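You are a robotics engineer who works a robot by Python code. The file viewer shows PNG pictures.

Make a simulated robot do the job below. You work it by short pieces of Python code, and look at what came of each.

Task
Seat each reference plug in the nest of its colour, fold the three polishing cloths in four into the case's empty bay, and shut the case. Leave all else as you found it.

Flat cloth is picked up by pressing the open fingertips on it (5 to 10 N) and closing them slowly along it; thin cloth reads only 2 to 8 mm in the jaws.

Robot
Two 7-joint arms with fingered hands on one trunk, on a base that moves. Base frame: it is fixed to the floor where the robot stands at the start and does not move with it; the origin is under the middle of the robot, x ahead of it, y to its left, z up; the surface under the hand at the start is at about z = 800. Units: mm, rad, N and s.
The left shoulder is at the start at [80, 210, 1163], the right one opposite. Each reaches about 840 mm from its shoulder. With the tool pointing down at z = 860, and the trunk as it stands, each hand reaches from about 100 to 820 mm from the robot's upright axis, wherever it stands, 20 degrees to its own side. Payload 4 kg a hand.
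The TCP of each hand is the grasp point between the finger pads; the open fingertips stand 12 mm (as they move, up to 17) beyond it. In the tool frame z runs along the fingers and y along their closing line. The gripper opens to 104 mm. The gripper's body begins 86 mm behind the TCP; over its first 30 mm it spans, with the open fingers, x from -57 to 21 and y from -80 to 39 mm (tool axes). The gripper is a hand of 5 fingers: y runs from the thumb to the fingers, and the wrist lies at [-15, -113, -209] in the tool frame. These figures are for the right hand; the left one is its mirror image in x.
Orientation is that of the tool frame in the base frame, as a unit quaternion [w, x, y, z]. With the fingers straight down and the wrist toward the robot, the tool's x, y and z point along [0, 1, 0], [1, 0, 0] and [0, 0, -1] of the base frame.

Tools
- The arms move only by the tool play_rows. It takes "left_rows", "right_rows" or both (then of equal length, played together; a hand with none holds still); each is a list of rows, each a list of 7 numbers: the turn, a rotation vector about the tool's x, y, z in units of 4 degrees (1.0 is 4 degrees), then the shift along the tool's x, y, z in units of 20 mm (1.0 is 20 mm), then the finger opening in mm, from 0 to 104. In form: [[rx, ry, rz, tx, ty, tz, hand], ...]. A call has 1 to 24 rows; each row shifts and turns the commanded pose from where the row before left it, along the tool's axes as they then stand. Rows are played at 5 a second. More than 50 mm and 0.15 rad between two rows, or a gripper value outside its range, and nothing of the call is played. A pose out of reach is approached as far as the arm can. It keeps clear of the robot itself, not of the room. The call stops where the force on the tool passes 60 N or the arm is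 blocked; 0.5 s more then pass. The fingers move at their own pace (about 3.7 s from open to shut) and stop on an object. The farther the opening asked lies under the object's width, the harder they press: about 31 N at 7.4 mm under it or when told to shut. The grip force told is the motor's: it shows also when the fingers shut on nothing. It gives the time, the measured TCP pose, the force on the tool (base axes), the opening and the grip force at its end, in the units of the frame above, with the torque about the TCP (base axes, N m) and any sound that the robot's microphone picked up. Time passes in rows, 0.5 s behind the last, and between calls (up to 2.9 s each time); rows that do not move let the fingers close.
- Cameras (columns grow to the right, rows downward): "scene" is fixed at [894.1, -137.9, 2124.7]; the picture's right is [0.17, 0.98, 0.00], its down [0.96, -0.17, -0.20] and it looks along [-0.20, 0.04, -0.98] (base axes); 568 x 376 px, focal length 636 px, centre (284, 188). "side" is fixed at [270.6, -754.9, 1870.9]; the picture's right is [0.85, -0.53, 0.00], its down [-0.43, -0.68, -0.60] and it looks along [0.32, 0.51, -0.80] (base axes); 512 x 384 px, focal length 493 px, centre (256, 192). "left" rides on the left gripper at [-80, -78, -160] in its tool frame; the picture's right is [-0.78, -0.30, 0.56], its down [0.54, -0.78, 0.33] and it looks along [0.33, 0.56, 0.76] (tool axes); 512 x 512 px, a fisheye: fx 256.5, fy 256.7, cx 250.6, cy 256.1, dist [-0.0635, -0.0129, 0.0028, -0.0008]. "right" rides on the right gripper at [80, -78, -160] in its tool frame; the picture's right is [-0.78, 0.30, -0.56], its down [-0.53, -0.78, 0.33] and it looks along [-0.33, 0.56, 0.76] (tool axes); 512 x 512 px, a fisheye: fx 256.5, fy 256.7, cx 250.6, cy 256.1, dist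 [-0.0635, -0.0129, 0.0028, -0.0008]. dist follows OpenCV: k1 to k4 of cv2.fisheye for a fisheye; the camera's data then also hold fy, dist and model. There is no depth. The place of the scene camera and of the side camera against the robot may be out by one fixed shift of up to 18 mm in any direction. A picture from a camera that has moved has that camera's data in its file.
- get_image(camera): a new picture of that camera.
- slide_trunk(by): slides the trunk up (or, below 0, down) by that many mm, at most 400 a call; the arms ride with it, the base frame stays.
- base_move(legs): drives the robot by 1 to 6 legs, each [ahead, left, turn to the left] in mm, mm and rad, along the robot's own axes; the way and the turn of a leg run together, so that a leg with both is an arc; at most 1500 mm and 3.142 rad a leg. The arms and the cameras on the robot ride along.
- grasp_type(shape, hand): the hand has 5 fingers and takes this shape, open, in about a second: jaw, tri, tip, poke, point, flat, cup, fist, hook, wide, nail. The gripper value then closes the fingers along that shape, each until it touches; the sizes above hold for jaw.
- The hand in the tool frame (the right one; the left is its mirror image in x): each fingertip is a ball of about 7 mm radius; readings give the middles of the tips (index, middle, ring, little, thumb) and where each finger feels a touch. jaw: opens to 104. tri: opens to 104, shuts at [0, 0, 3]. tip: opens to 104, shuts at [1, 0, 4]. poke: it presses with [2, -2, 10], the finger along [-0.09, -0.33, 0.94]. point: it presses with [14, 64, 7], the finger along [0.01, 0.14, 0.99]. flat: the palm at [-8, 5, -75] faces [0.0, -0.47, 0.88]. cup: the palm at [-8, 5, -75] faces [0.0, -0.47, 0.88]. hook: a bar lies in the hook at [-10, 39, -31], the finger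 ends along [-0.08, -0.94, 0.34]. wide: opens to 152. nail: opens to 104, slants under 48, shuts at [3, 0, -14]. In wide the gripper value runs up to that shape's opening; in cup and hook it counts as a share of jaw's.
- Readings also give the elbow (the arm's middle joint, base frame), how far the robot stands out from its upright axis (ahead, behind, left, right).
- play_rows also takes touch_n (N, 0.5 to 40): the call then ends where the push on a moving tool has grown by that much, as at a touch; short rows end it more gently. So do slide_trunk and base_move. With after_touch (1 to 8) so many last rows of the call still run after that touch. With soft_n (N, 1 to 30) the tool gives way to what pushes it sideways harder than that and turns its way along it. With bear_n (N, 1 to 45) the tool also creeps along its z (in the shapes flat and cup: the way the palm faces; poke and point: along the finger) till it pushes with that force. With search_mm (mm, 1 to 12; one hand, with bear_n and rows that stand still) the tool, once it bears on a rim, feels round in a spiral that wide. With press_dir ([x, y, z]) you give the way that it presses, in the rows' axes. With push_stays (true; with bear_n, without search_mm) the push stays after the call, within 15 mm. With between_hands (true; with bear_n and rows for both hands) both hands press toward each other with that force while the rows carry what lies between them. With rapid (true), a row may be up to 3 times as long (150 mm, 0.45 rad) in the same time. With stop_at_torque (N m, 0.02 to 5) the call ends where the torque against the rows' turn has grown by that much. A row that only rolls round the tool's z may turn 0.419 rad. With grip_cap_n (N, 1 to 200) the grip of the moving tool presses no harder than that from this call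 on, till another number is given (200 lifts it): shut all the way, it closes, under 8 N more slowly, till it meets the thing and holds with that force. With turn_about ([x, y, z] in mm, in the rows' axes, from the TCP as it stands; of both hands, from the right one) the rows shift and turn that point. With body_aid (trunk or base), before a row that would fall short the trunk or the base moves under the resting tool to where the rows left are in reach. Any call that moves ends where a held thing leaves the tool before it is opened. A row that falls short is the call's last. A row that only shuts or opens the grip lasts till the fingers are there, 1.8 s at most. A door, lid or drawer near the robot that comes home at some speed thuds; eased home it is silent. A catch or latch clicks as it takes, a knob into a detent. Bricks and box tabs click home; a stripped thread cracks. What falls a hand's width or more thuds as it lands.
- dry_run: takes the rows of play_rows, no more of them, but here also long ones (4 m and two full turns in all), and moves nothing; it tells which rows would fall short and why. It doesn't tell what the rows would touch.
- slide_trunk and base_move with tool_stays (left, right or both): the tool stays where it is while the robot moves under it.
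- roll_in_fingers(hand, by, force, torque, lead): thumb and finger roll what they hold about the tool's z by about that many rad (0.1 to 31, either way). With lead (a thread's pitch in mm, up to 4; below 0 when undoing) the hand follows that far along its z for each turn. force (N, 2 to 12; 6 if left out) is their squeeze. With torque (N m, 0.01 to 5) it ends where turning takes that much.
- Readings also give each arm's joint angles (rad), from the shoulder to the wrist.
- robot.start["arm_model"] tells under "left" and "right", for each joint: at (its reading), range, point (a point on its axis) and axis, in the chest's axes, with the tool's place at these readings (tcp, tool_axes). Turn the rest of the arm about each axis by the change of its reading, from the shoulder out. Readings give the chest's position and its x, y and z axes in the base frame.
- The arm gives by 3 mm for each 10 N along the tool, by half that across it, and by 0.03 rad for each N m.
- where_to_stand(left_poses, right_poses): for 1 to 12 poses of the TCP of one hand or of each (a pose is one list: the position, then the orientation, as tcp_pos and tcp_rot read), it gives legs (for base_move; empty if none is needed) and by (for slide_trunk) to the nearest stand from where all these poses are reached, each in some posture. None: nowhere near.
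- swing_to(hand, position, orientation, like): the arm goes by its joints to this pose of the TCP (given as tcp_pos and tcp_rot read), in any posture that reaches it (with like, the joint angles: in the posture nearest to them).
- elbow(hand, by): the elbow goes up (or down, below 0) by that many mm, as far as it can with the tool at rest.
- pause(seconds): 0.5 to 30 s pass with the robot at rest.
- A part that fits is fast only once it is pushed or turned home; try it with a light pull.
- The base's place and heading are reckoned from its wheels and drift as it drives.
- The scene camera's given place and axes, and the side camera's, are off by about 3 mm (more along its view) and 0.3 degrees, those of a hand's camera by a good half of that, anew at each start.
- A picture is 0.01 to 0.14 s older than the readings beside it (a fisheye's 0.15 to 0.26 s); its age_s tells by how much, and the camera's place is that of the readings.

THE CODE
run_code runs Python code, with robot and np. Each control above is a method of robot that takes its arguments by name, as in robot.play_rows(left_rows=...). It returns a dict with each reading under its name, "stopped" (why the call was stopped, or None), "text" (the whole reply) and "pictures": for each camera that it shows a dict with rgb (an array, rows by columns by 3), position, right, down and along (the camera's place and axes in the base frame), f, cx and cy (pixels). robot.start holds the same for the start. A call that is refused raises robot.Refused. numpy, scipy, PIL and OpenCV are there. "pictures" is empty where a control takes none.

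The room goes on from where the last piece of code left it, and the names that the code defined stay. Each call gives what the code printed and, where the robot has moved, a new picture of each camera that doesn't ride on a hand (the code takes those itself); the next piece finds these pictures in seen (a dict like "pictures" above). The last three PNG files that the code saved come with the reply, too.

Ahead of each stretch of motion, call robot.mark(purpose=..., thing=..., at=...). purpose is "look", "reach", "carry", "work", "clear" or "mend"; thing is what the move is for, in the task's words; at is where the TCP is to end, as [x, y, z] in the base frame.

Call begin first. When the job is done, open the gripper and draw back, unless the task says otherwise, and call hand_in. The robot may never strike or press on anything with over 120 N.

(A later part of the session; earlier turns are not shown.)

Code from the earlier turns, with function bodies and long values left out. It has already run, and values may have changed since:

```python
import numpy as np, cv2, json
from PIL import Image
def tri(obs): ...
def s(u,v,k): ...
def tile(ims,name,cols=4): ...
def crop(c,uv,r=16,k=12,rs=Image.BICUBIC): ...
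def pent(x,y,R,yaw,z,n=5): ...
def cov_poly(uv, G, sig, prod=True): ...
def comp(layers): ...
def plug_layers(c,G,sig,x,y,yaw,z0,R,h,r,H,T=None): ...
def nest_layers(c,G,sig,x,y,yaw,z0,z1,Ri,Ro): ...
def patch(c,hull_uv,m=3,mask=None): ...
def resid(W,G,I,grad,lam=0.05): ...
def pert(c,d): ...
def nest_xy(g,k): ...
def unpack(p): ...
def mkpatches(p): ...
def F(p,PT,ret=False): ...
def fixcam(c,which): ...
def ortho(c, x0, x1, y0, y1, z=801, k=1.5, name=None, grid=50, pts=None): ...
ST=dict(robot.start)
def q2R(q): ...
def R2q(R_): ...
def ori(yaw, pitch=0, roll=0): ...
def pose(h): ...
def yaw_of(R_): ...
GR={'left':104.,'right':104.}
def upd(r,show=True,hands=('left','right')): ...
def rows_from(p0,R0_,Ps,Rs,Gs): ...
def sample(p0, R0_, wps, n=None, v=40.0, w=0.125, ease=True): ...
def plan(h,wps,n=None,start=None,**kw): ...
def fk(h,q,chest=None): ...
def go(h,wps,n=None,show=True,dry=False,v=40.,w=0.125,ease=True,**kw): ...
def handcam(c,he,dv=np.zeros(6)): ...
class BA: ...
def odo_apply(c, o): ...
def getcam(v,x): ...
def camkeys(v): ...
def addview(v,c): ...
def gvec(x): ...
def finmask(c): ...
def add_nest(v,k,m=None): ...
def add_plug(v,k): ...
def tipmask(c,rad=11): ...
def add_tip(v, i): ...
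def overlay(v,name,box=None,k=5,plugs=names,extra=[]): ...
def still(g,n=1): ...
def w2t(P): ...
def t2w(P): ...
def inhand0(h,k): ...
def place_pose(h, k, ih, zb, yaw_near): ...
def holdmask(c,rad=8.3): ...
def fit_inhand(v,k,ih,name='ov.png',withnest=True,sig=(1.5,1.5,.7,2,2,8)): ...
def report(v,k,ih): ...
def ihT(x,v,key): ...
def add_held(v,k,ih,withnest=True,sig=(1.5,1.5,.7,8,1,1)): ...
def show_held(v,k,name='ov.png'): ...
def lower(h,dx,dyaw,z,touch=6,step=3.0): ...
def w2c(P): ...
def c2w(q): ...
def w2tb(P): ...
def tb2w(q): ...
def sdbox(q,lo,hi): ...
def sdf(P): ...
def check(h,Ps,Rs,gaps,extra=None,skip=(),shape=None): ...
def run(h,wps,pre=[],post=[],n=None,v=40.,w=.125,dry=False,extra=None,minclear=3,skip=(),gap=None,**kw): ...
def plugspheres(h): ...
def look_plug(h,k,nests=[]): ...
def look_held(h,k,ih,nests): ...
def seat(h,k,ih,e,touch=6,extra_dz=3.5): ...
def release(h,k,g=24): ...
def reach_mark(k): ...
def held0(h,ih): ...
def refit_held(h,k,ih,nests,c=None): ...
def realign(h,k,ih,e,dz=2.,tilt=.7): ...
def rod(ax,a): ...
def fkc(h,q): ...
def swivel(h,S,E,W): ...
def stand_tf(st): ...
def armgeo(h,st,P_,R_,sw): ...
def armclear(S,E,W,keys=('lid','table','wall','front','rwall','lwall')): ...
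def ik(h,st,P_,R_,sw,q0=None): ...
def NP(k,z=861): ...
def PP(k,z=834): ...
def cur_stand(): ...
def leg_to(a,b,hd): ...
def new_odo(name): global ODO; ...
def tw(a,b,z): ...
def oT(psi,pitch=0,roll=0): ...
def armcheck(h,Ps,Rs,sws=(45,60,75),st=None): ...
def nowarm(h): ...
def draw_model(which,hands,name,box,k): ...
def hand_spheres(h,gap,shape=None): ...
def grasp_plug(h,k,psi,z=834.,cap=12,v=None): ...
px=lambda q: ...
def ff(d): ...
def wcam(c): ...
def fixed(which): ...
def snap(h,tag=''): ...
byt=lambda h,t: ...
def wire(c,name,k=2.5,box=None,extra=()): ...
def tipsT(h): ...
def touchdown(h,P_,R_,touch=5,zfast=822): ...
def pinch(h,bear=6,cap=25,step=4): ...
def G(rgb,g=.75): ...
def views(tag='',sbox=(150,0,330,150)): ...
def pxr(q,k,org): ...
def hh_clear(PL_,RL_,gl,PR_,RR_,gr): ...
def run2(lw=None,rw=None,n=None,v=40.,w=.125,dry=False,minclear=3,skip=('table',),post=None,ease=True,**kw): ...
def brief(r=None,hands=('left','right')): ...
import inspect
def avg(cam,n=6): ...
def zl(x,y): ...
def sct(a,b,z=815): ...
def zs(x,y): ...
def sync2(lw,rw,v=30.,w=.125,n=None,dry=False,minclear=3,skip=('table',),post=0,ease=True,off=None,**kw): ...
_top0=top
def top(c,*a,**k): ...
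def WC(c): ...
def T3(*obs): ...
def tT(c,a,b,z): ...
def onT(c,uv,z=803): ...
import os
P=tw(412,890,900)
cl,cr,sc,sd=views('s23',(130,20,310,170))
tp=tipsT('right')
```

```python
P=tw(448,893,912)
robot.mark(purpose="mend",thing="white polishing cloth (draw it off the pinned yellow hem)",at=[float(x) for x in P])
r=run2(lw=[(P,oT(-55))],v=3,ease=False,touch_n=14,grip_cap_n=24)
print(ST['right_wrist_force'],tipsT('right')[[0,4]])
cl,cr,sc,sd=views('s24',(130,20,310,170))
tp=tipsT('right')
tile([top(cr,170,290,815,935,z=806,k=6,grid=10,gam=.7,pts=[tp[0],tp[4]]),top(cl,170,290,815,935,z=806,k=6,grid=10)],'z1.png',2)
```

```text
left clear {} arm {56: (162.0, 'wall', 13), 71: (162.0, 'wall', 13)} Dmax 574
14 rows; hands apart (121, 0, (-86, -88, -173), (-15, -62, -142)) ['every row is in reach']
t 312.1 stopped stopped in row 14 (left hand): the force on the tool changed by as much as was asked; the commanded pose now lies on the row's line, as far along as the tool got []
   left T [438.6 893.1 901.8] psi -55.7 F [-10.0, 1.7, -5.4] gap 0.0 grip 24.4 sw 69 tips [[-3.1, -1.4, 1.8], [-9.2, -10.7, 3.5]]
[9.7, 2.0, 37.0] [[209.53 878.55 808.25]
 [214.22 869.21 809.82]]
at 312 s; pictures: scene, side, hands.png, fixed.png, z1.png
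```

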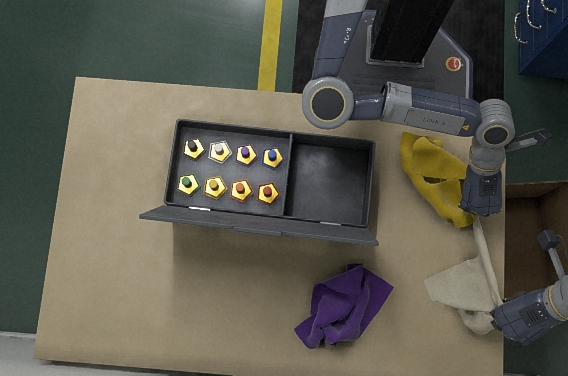

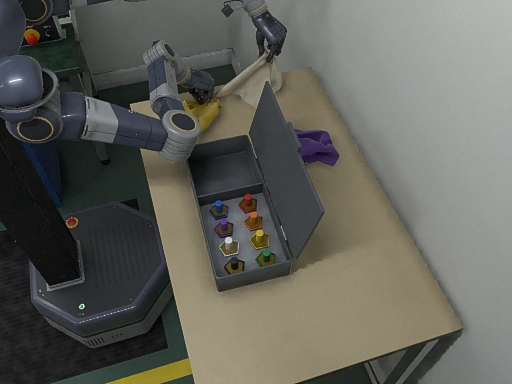

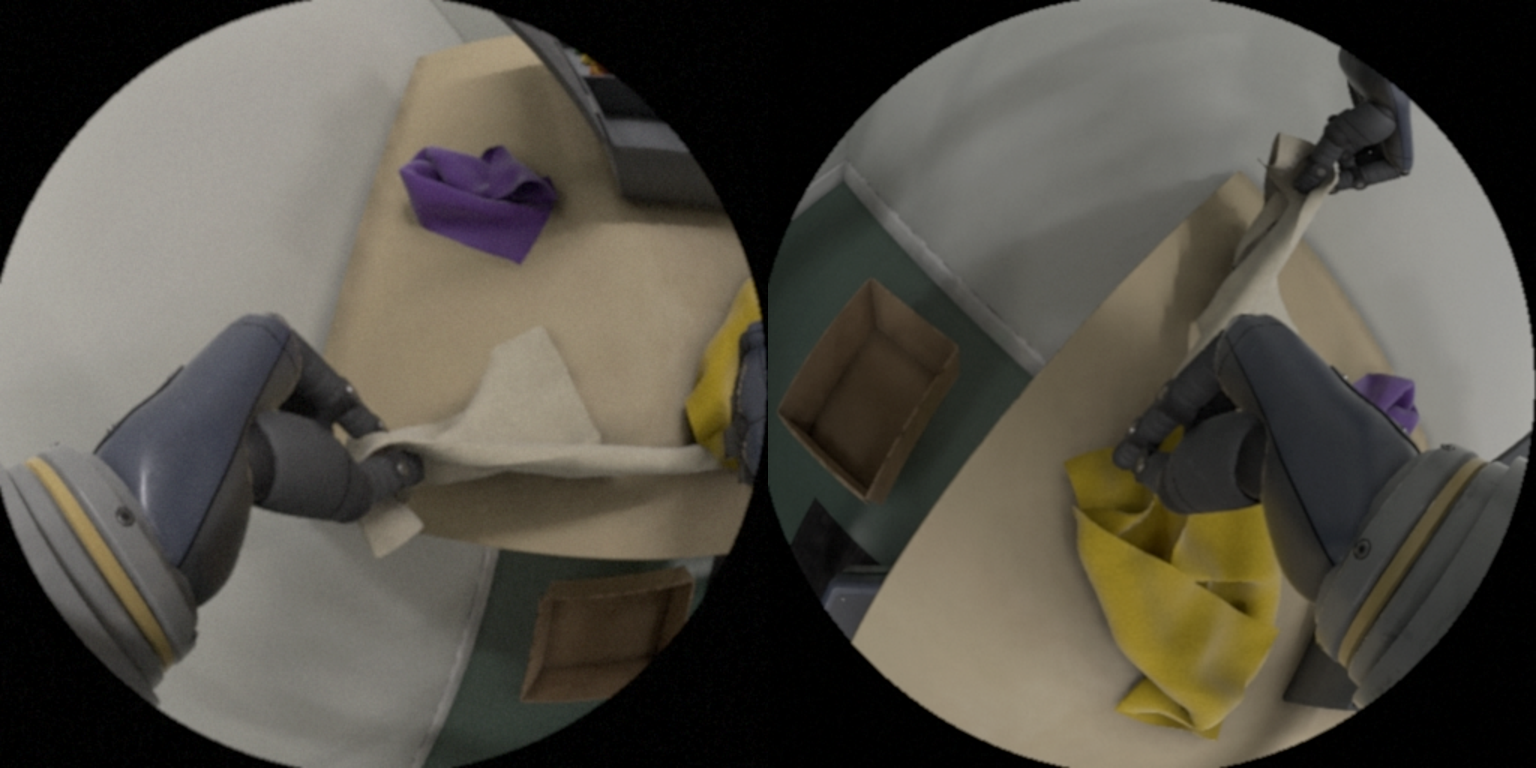

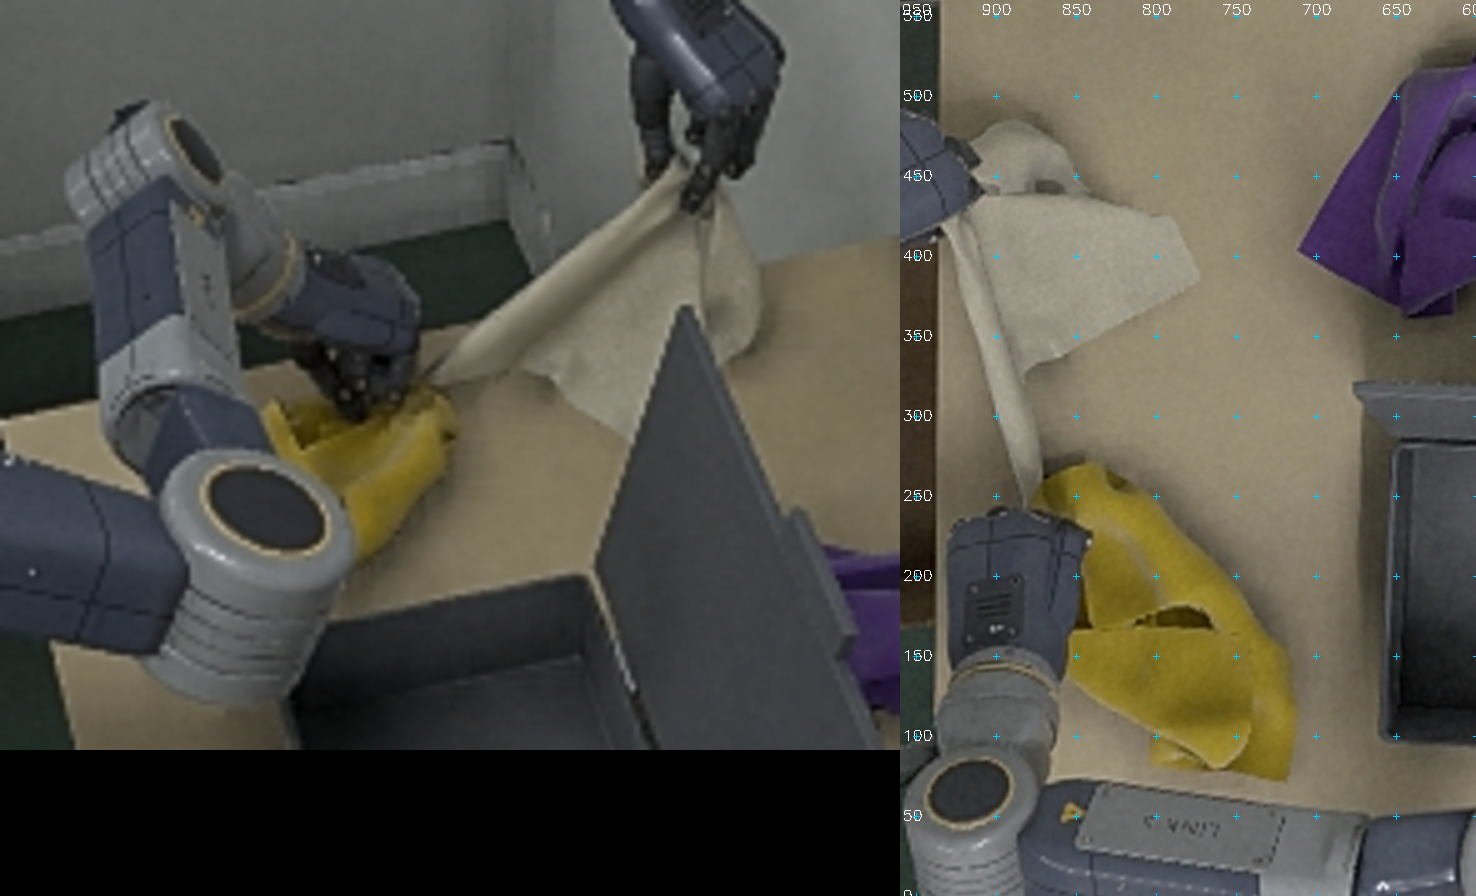

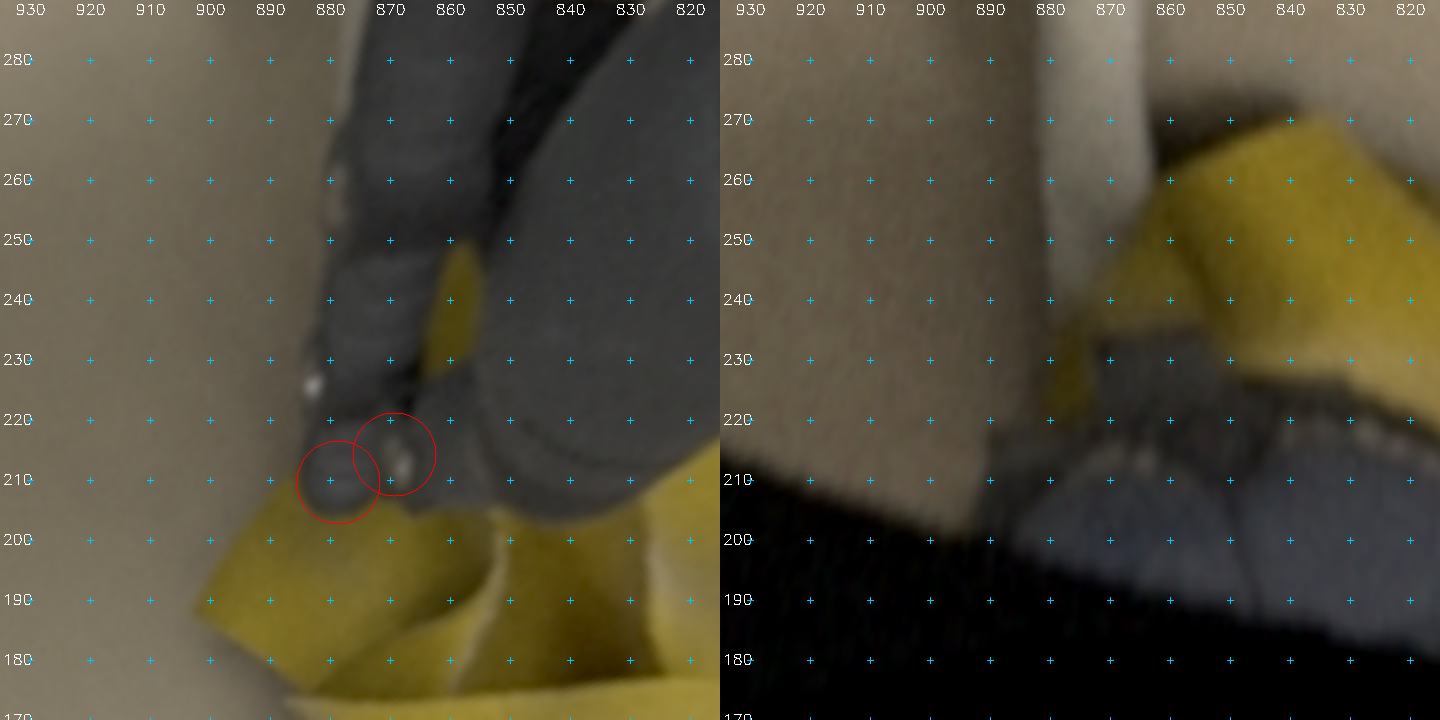

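```python
robot.mark(purpose="clear",thing="white and yellow polishing cloths",at=[float(x) for x in tw(300,900,900)])
lw=[(tw(428,888,875),oT(-55),0),(tw(428,885,838),oT(-55),0)]
rw=[(tw(207,873,830),oT(10,-2),0),(tw(190,865,862),oT(15),30)]
r=sync2(lw,rw,v=14,off={'right':(0,0,-14),'left':(4,0,2)},grip_cap_n=12)
r=robot.play_rows(left_rows=still(44,4)); GR['left']=44; upd(r,False)
lw=[(tw(426,888,885),oT(-55),44),(tw(370,905,915),oT(-50),44),(tw(285,915,900),oT(-45),44)]
rw=[(tw(170,850,880),oT(20),44),(tw(120,800,900),oT(30),44),(tw(70,760,900),oT(40),44)]
r=sync2(lw,rw,v=28)
cl,cr,sc,sd=views('s25',(130,20,310,170))
tile([top(cr,20,320,670,950,z=803,k=3,grid=25,gam=.75),top(cl,20,320,670,950,z=803,k=3,grid=25)],'z1.png',2)
```

```text
left clear {} arm {54: (167.0, 'wall', 0), 69: (167.0, 'wall', 0)} Dmax 570
right clear {} arm {57: (63.0, 'front', 0), 72: (100.0, 'front', 0)} Dmax 424
8 rows; hands apart (82, 7, (-86, -88, -173), (6, 24, -76)) TCP dist 226..249 ['every row is in reach']
t 314.2 stopped None []
   left T [428.3 884.7 838.3] psi -54.9 F [-0.6, 1.1, 0.0] gap 0.0 grip 12.4 sw 67 tips [[-2.0, 0.7, 2.9], [-8.2, -8.7, 4.1]]
   right T [184.7 863.  857.1] psi 14.6 F [0.5, 0.5, -0.1] gap 31.0 grip 0.0 sw 73 tips [[-0.2, 23.4, 3.7], [-0.2, -23.1, 2.8]]
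left clear {} arm {52: (184.0, 'wall', 0), 67: (184.0, 'wall', 0)} Dmax 561
right clear {} arm {58: (74.0, 'front', 0), 73: (123.0, 'front', 0)} Dmax 372
10 rows; hands apart (92, 0, (-86, -88, -173), (6, 24, -76)) TCP dist 247..272 ['every row is in reach']
t 318.5 stopped None []
   left T [284.9 913.9 900.6] psi -45.0 F [1.6, 1.9, -0.6] gap 44.3 grip 0.0 sw 74 tips [[0.2, 28.8, 3.9], [0.2, -29.7, 3.4]]
   right T [ 70.2 759.1 899.1] psi 40.3 F [0.3, -0.4, 1.1] gap 42.8 grip 0.1 sw 75 tips [[0.4, 29.1, 4.4], [0.1, -30.2, 3.2]]
at 318 s; pictures: scene, side, hands.png, fixed.png, z1.png
```

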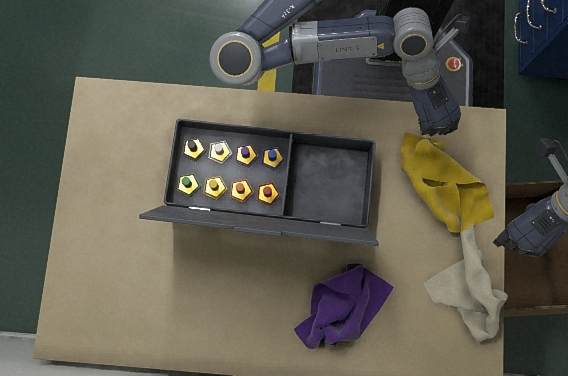

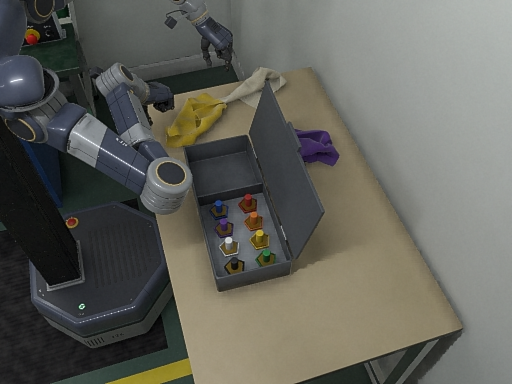

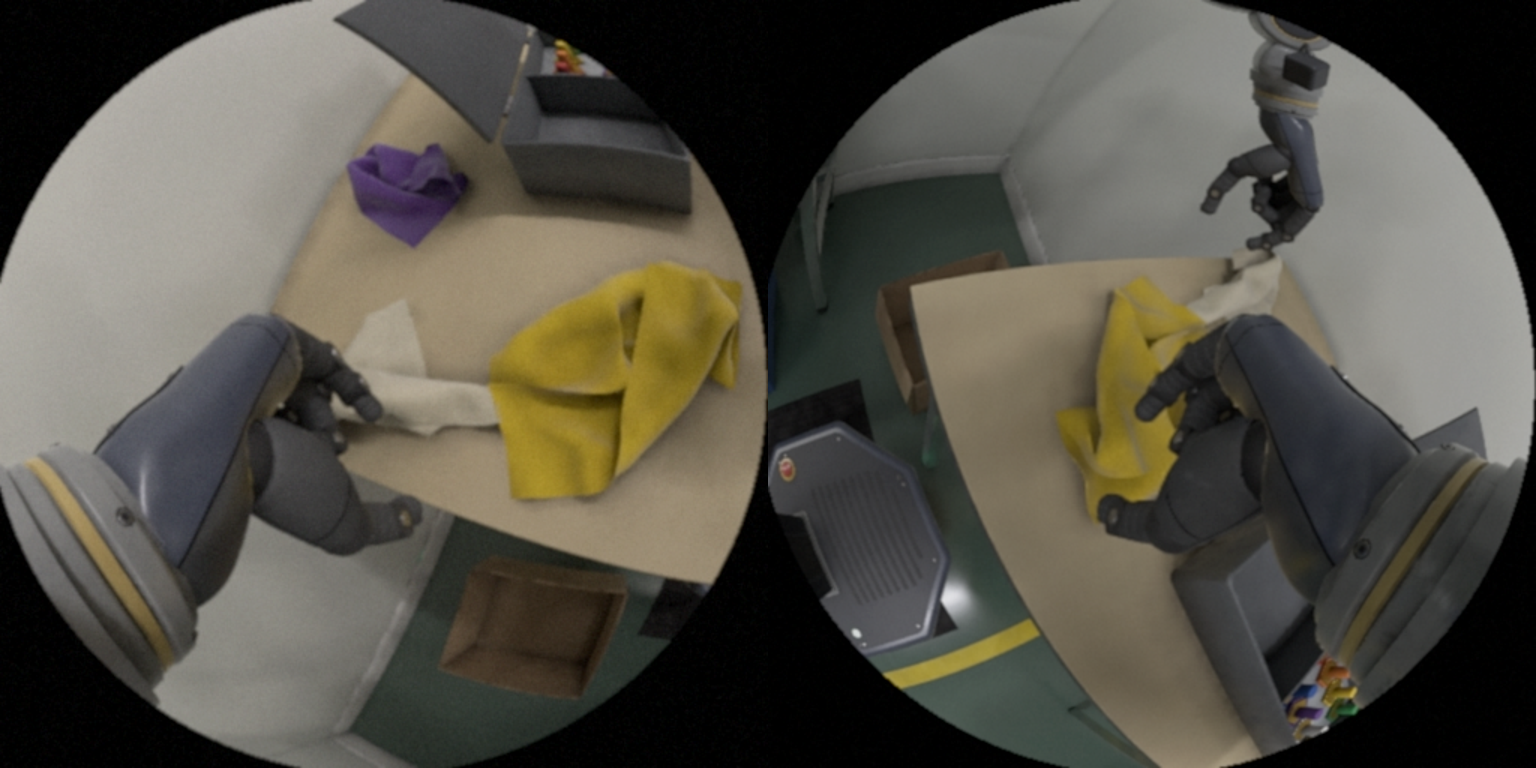

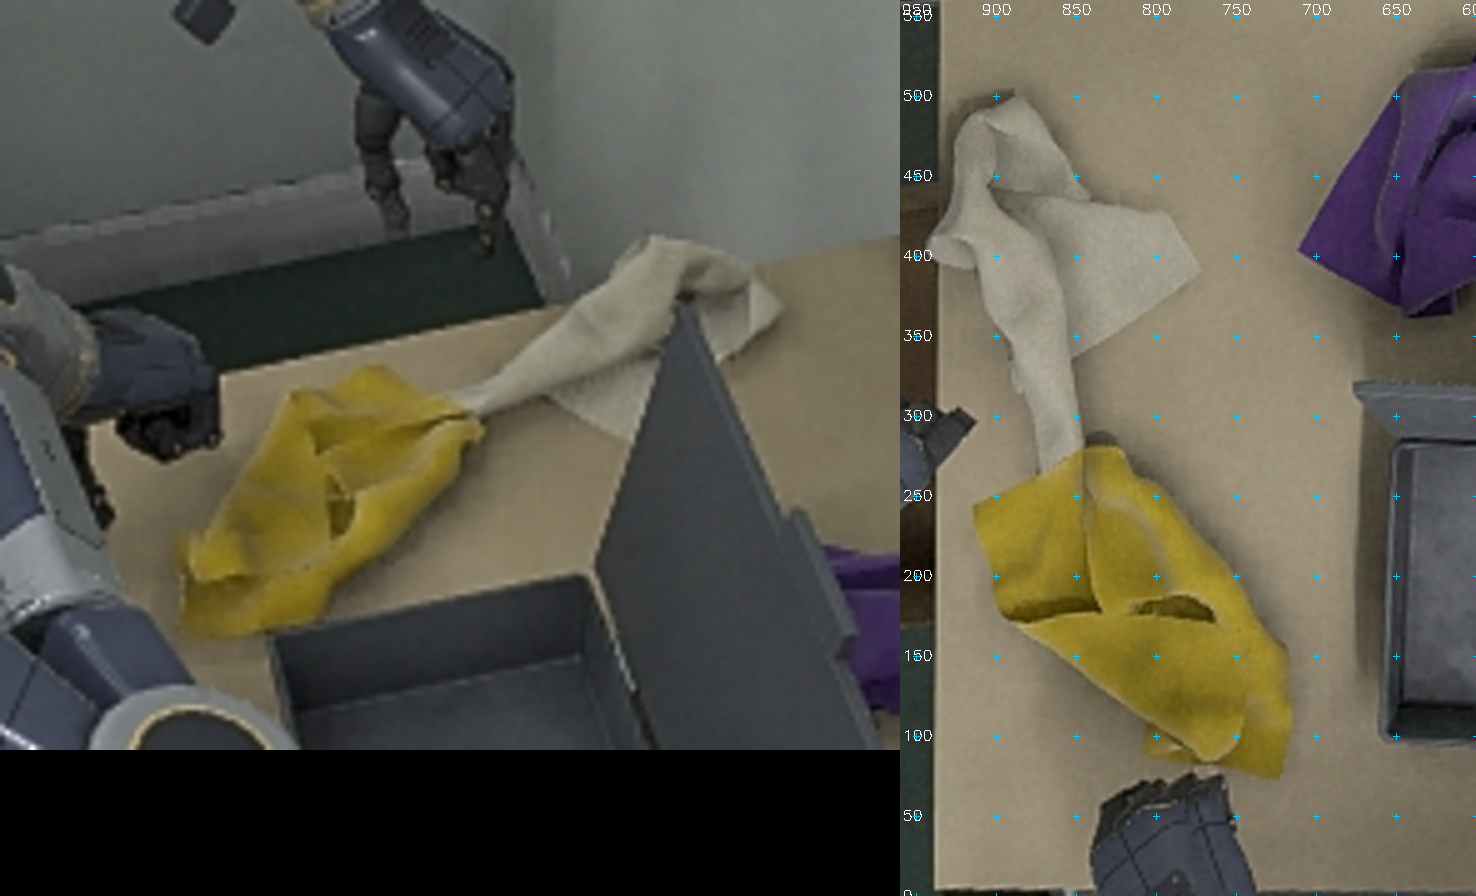

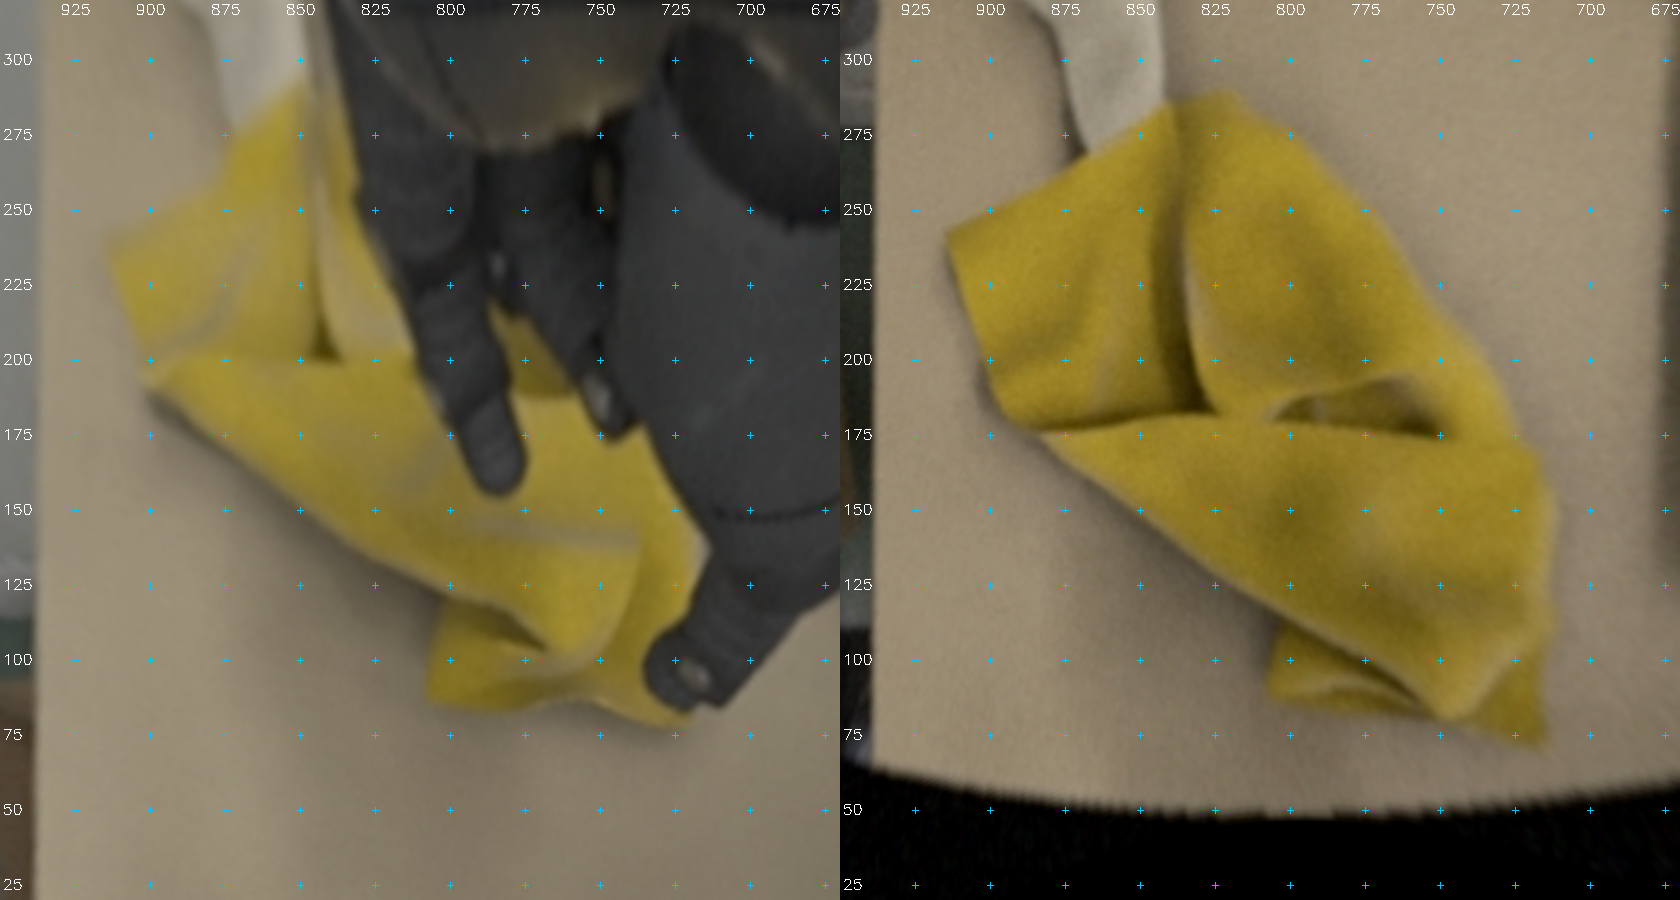

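```python
al=avg('left',4); asd=avg('side',5); ar=avg('right',4); cl['rgb']=al; sd['rgb']=asd; cr['rgb']=ar
t1=Image.fromarray(G(al,.9)).crop((310,160,510,345)).resize((1000,925),Image.LANCZOS)
t2=Image.fromarray(G(ar,.8)).crop((180,175,330,360)).resize((750,925),Image.LANCZOS)
T=Image.new('RGB',(1750,925)); T.paste(t1,(0,0)); T.paste(t2,(1000,0)); T.save('z1.png')
Image.fromarray(G(asd,.9)).crop((155,85,240,155)).resize((1190,980),Image.LANCZOS).save('z2.png')
```

```text
at 318 s; pictures: z1.png, z2.png
```

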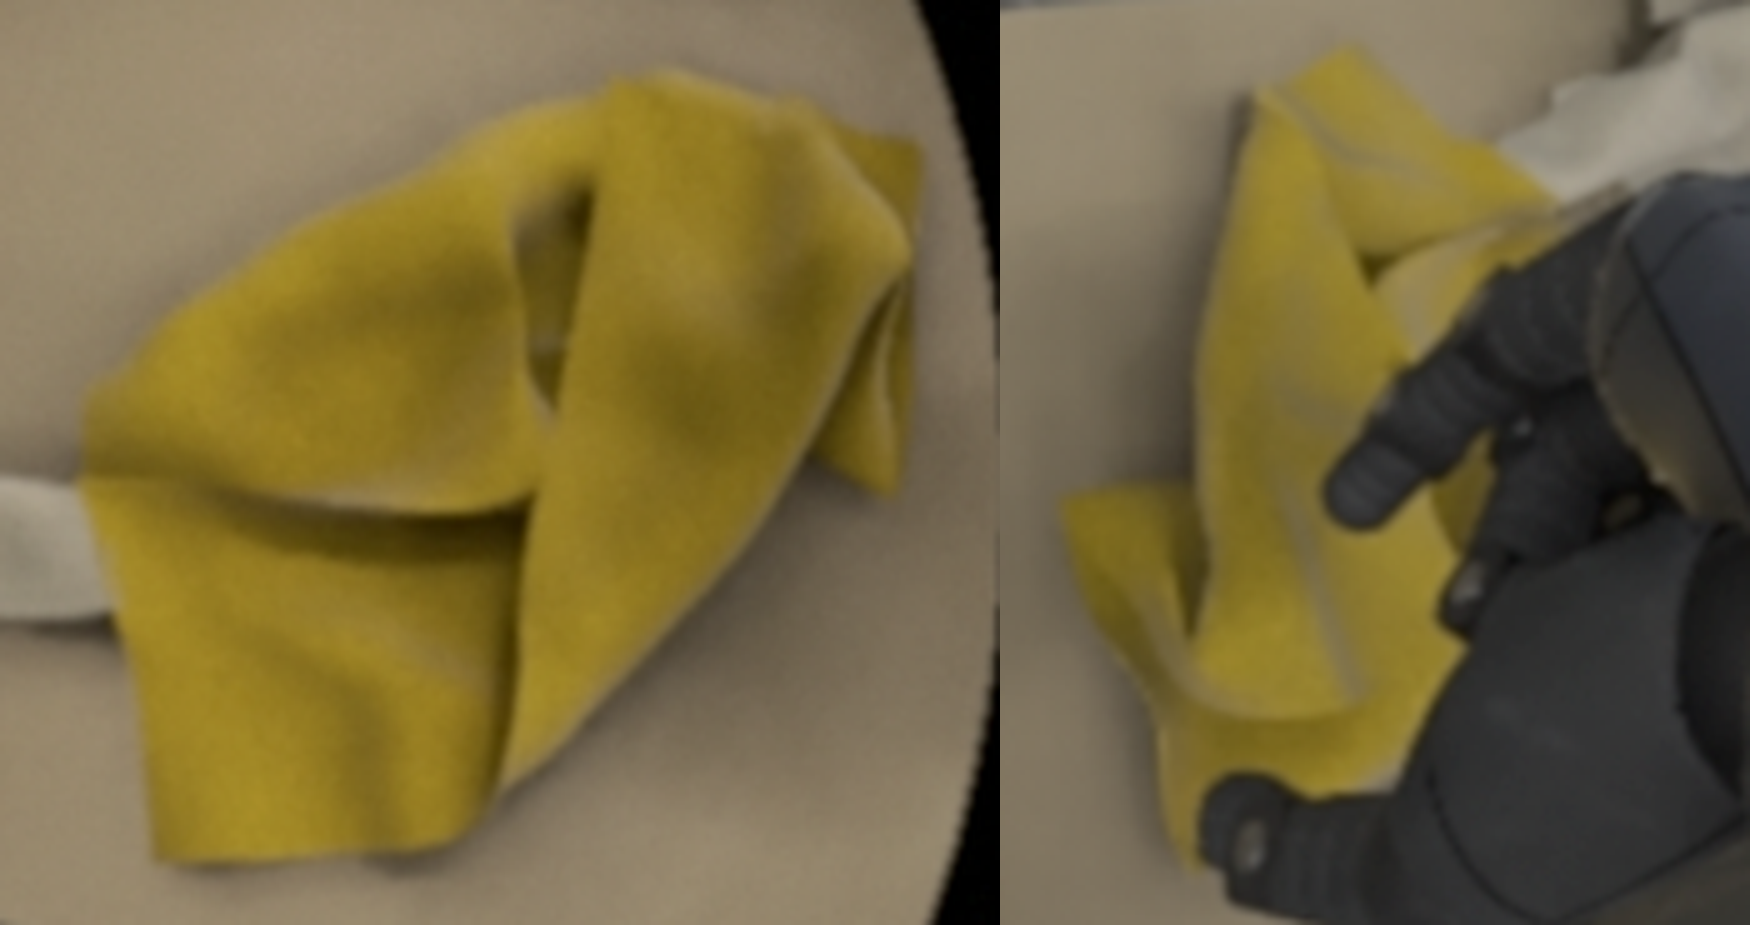

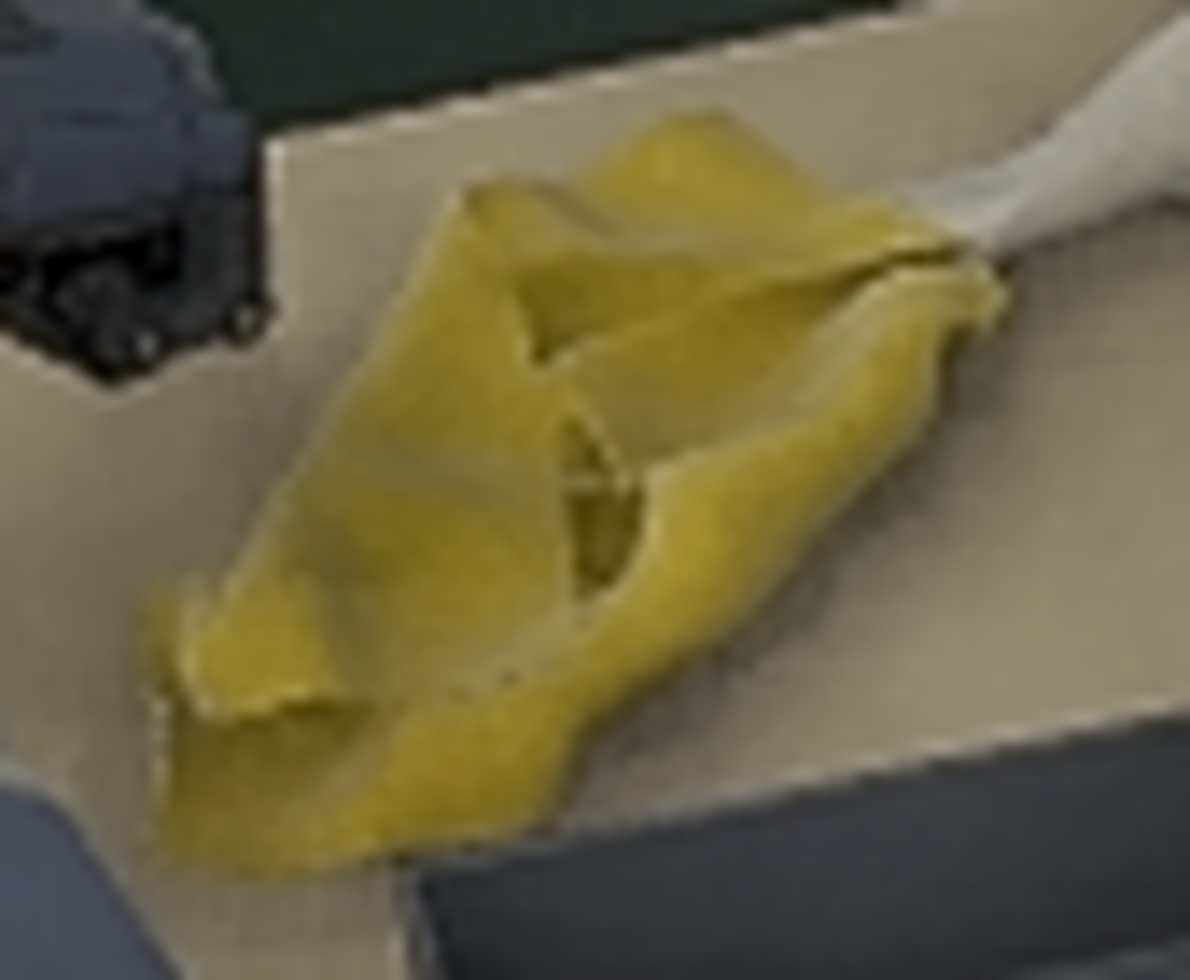

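```python
def zr(x,y): return (180+(x-1000)/5-.4,175+y/5-.4)
def zl(x,y): return (310+x/5-.4,160+y/5-.4)
def zs(x,y): return (155+x/14-.46,85+y/14-.46)
print('edge mid',T3((cr,zr(1362,698)),(sd,zs(350,700))))
print('tip',T3((cr,zr(1205,700)),(sd,zs(200,700)),(cl,zl(905,250))))
print('A',T3((cr,zr(1188,870)),(cl,zl(920,143))), onT(cr,zr(1188,870)),onT(cl,zl(920,143)))
print('D',T3((sd,zs(580,625)),(cl,zl(610,78))))
print('fold',T3((cr,zr(1060,497)),(cl,zl(893,498))))
print('C',T3((cr,zr(1352,45)),(cl,zl(155,862))))
print('ridge',T3((sd,zs(560,690)),(cl,zl(680,70))))
```

```text
edge mid (array([123. , 740.2, 827.8]), array([-0.2,  0.3,  0.5, -0.7]))
tip (array([ 90.3, 756.3, 819.3]), array([-1.7, -0.9, -0.7, -0. , -1.4, -1.8]))
A (array([ 74.7, 721.9, 811.5]), array([0.3, 0.2, 0.2, 0.3])) [ 78.3 720.6 803. ] [ 71.5 715.  803. ]
D (array([170.4, 739.7, 832.5]), array([ 0., -0.,  0.,  0.]))
fold (array([ 87.8, 808.2, 802.6]), array([0.3, 0.2, 0.2, 0.3]))
C (array([243.2, 916. , 797.8]), array([0.7, 0.5, 0.2, 0.6]))
ridge (array([153.6, 729.8, 826.6]), array([-3.2,  0.5, -1.5, -0.1]))
at 318 s; pictures: none, as the robot has not moved
```

```python
def grab(h,a,b,psi,g=36,via=(),zs_=835,cap=12,v=24,pitch=0,bear=6):
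    r=run2(**{h[0]+'w':list(via)+[(tw(a,b,zs_),oT(psi,pitch),g)]},v=v)
    if r['stopped']: return r
    touchdown(h,tw(a,b,804),oT(psi,pitch)); print(np.round(tipsT(h)[[0,4]]))
    pinch(h,cap=cap,bear=bear)
robot.mark(purpose="reach",thing="yellow polishing cloth (a corner)",at=[float(x) for x in tw(89,728,812)])
grab('right',89,728,10,36,via=[(tw(84,735,865),oT(16),36)],zs_=838)
r=run2(rw=[(tw(90,730,835),oT(10))],v=10,ease=False)
cl,cr,sc,sd=views('s26',(130,20,310,170))
```

```text
right clear {'front': (29.0, 6, (-43, 20, -35)), 'lwall': (29.0, 6, (-43, 20, -35))} arm {60: (99.0, 'front', 4), 75: (126.0, 'front', 6)} Dmax 231
7 rows; hands apart (146, 0, (-86, -88, -173), (6, 24, -76)) ['every row is in reach']
t 320.3 stopped None []
   right T [ 89.  727.8 837.6] psi 10.3 F [0.9, -0.1, 2.2] gap 36.7 grip 0.1 sw 68 tips [[-0.8, 24.9, 4.1], [0.6, -26.0, 2.8]]
clear {'front': (24.9, 7, (-42, 24, -76)), 'lwall': (24.9, 7, (-42, 24, -76))}
t 322.6 stopped: stopped in row 8 (right hand): the force on the tool changed by as much as was asked; the commanded pose now lies on the row's line, as far along as the tool got
  right [580.5 201.7 812.2] yaw -4.3 z [ 0.01 -0.   -1.  ] F [-0.4, -0.4, 2.5] gap 37.8 grip 0.0 elbow [437.0, -104.0, 1005.0]
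    right_touch : [None, None, None, None, [2.9, -29.8, 11.4]]
    right joints allow a turn about the tool's z of : [0.524, -1.396]
    stopped in row 8 (right hand) : the force on the tool changed by as much as was asked; the commanded pose now lies on the row's line, as far along as the tool got
[[113. 732. 808.]
 [ 63. 725. 809.]]
t 327.9 stopped: None
  right [580.5 202.4 812.6] yaw -4.2 z [ 0.    0.01 -1.  ] F [-0.5, 2.0, 7.1] gap 0.0 grip 12.3 elbow [435.0, -105.0, 1005.0]
    left_mean force : [-0.51, 1.63, -0.33]
    right_mean force : [-0.64, 0.18, 5.93]
    right joints allow a turn about the tool's z of : [0.524, -1.396]
[[3.0, 5.1, 4.6], [-9.0, -4.2, -55.5], [-24.3, -8.1, -63.2], [-35.4, -8.4, -68.4], [0.0, -3.2, 4.3]]
right clear {} arm {53: (100.0, 'front', 2), 68: (107.0, 'front', 0)} Dmax 241
3 rows; hands apart (167, 2, (-86, -88, -173), (86, -88, -173)) ['every row is in reach']
t 329.0 stopped None []
   right T [ 90.1 728.8 833.2] psi 9.9 F [0.0, 0.3, 0.7] gap 0.0 grip 11.7 sw 67 tips [[2.9, 3.6, 4.4], [-1.0, -4.1, 3.6]]
at 329 s; pictures: scene, side, hands.png, fixed.png
```

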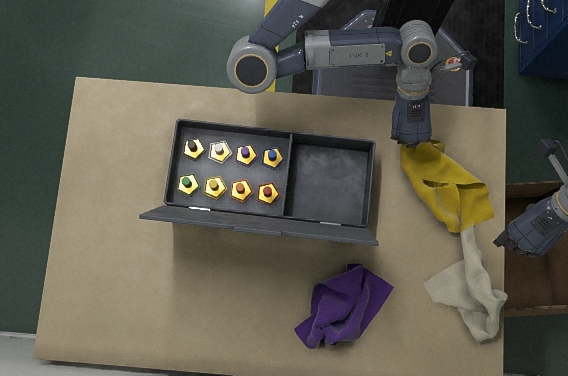

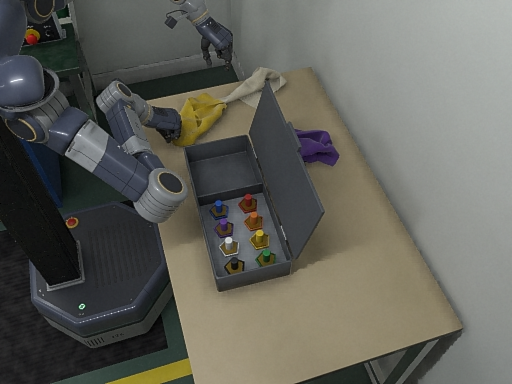

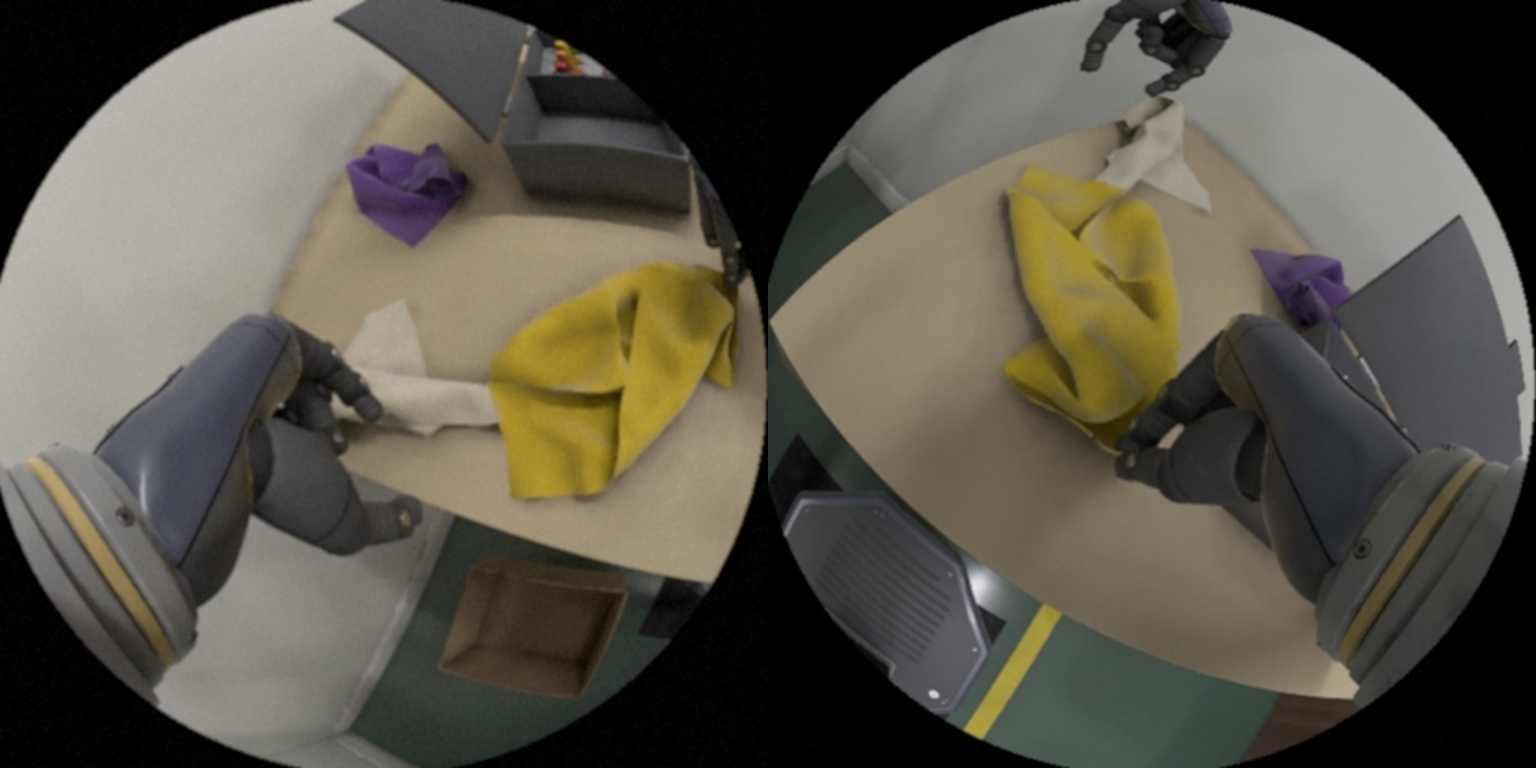

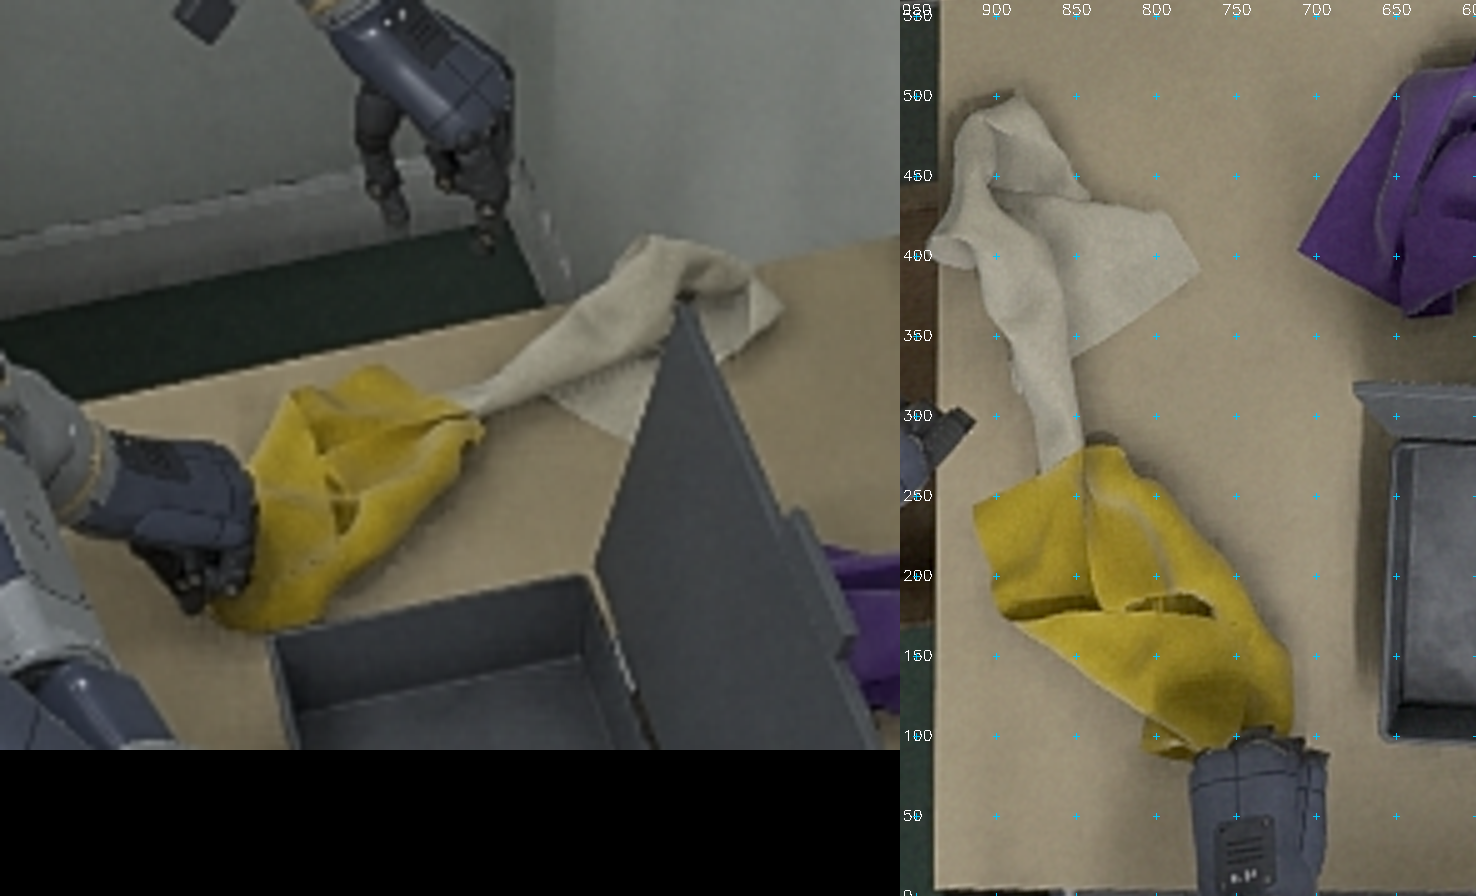

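```python
P=tw(150,775,1030)
robot.mark(purpose="carry",thing="yellow polishing cloth (lift it to hang open)",at=[float(x) for x in P])
r=run2(rw=[(tw(95,735,900),oT(12)),(tw(120,755,975),oT(16)),(P,oT(20))],v=30)
cl,cr,sc,sd=views('s27',(130,20,310,170))
```

```text
right clear {} arm {52: (76.0, 'front', 4), 67: (107.0, 'front', 0)} Dmax 284
10 rows; hands apart (89, 9, (-86, -88, -173), (6, 24, -76)) ['every row is in reach']
t 331.4 stopped None []
   right T [ 150.8  776.3 1029.5] psi 20.0 F [0.2, 0.0, 0.3] gap 0.0 grip 12.2 sw 74 tips [[2.9, 3.6, 4.4], [-2.0, -4.4, 3.7]]
at 332 s; pictures: scene, side, hands.png, fixed.png
```

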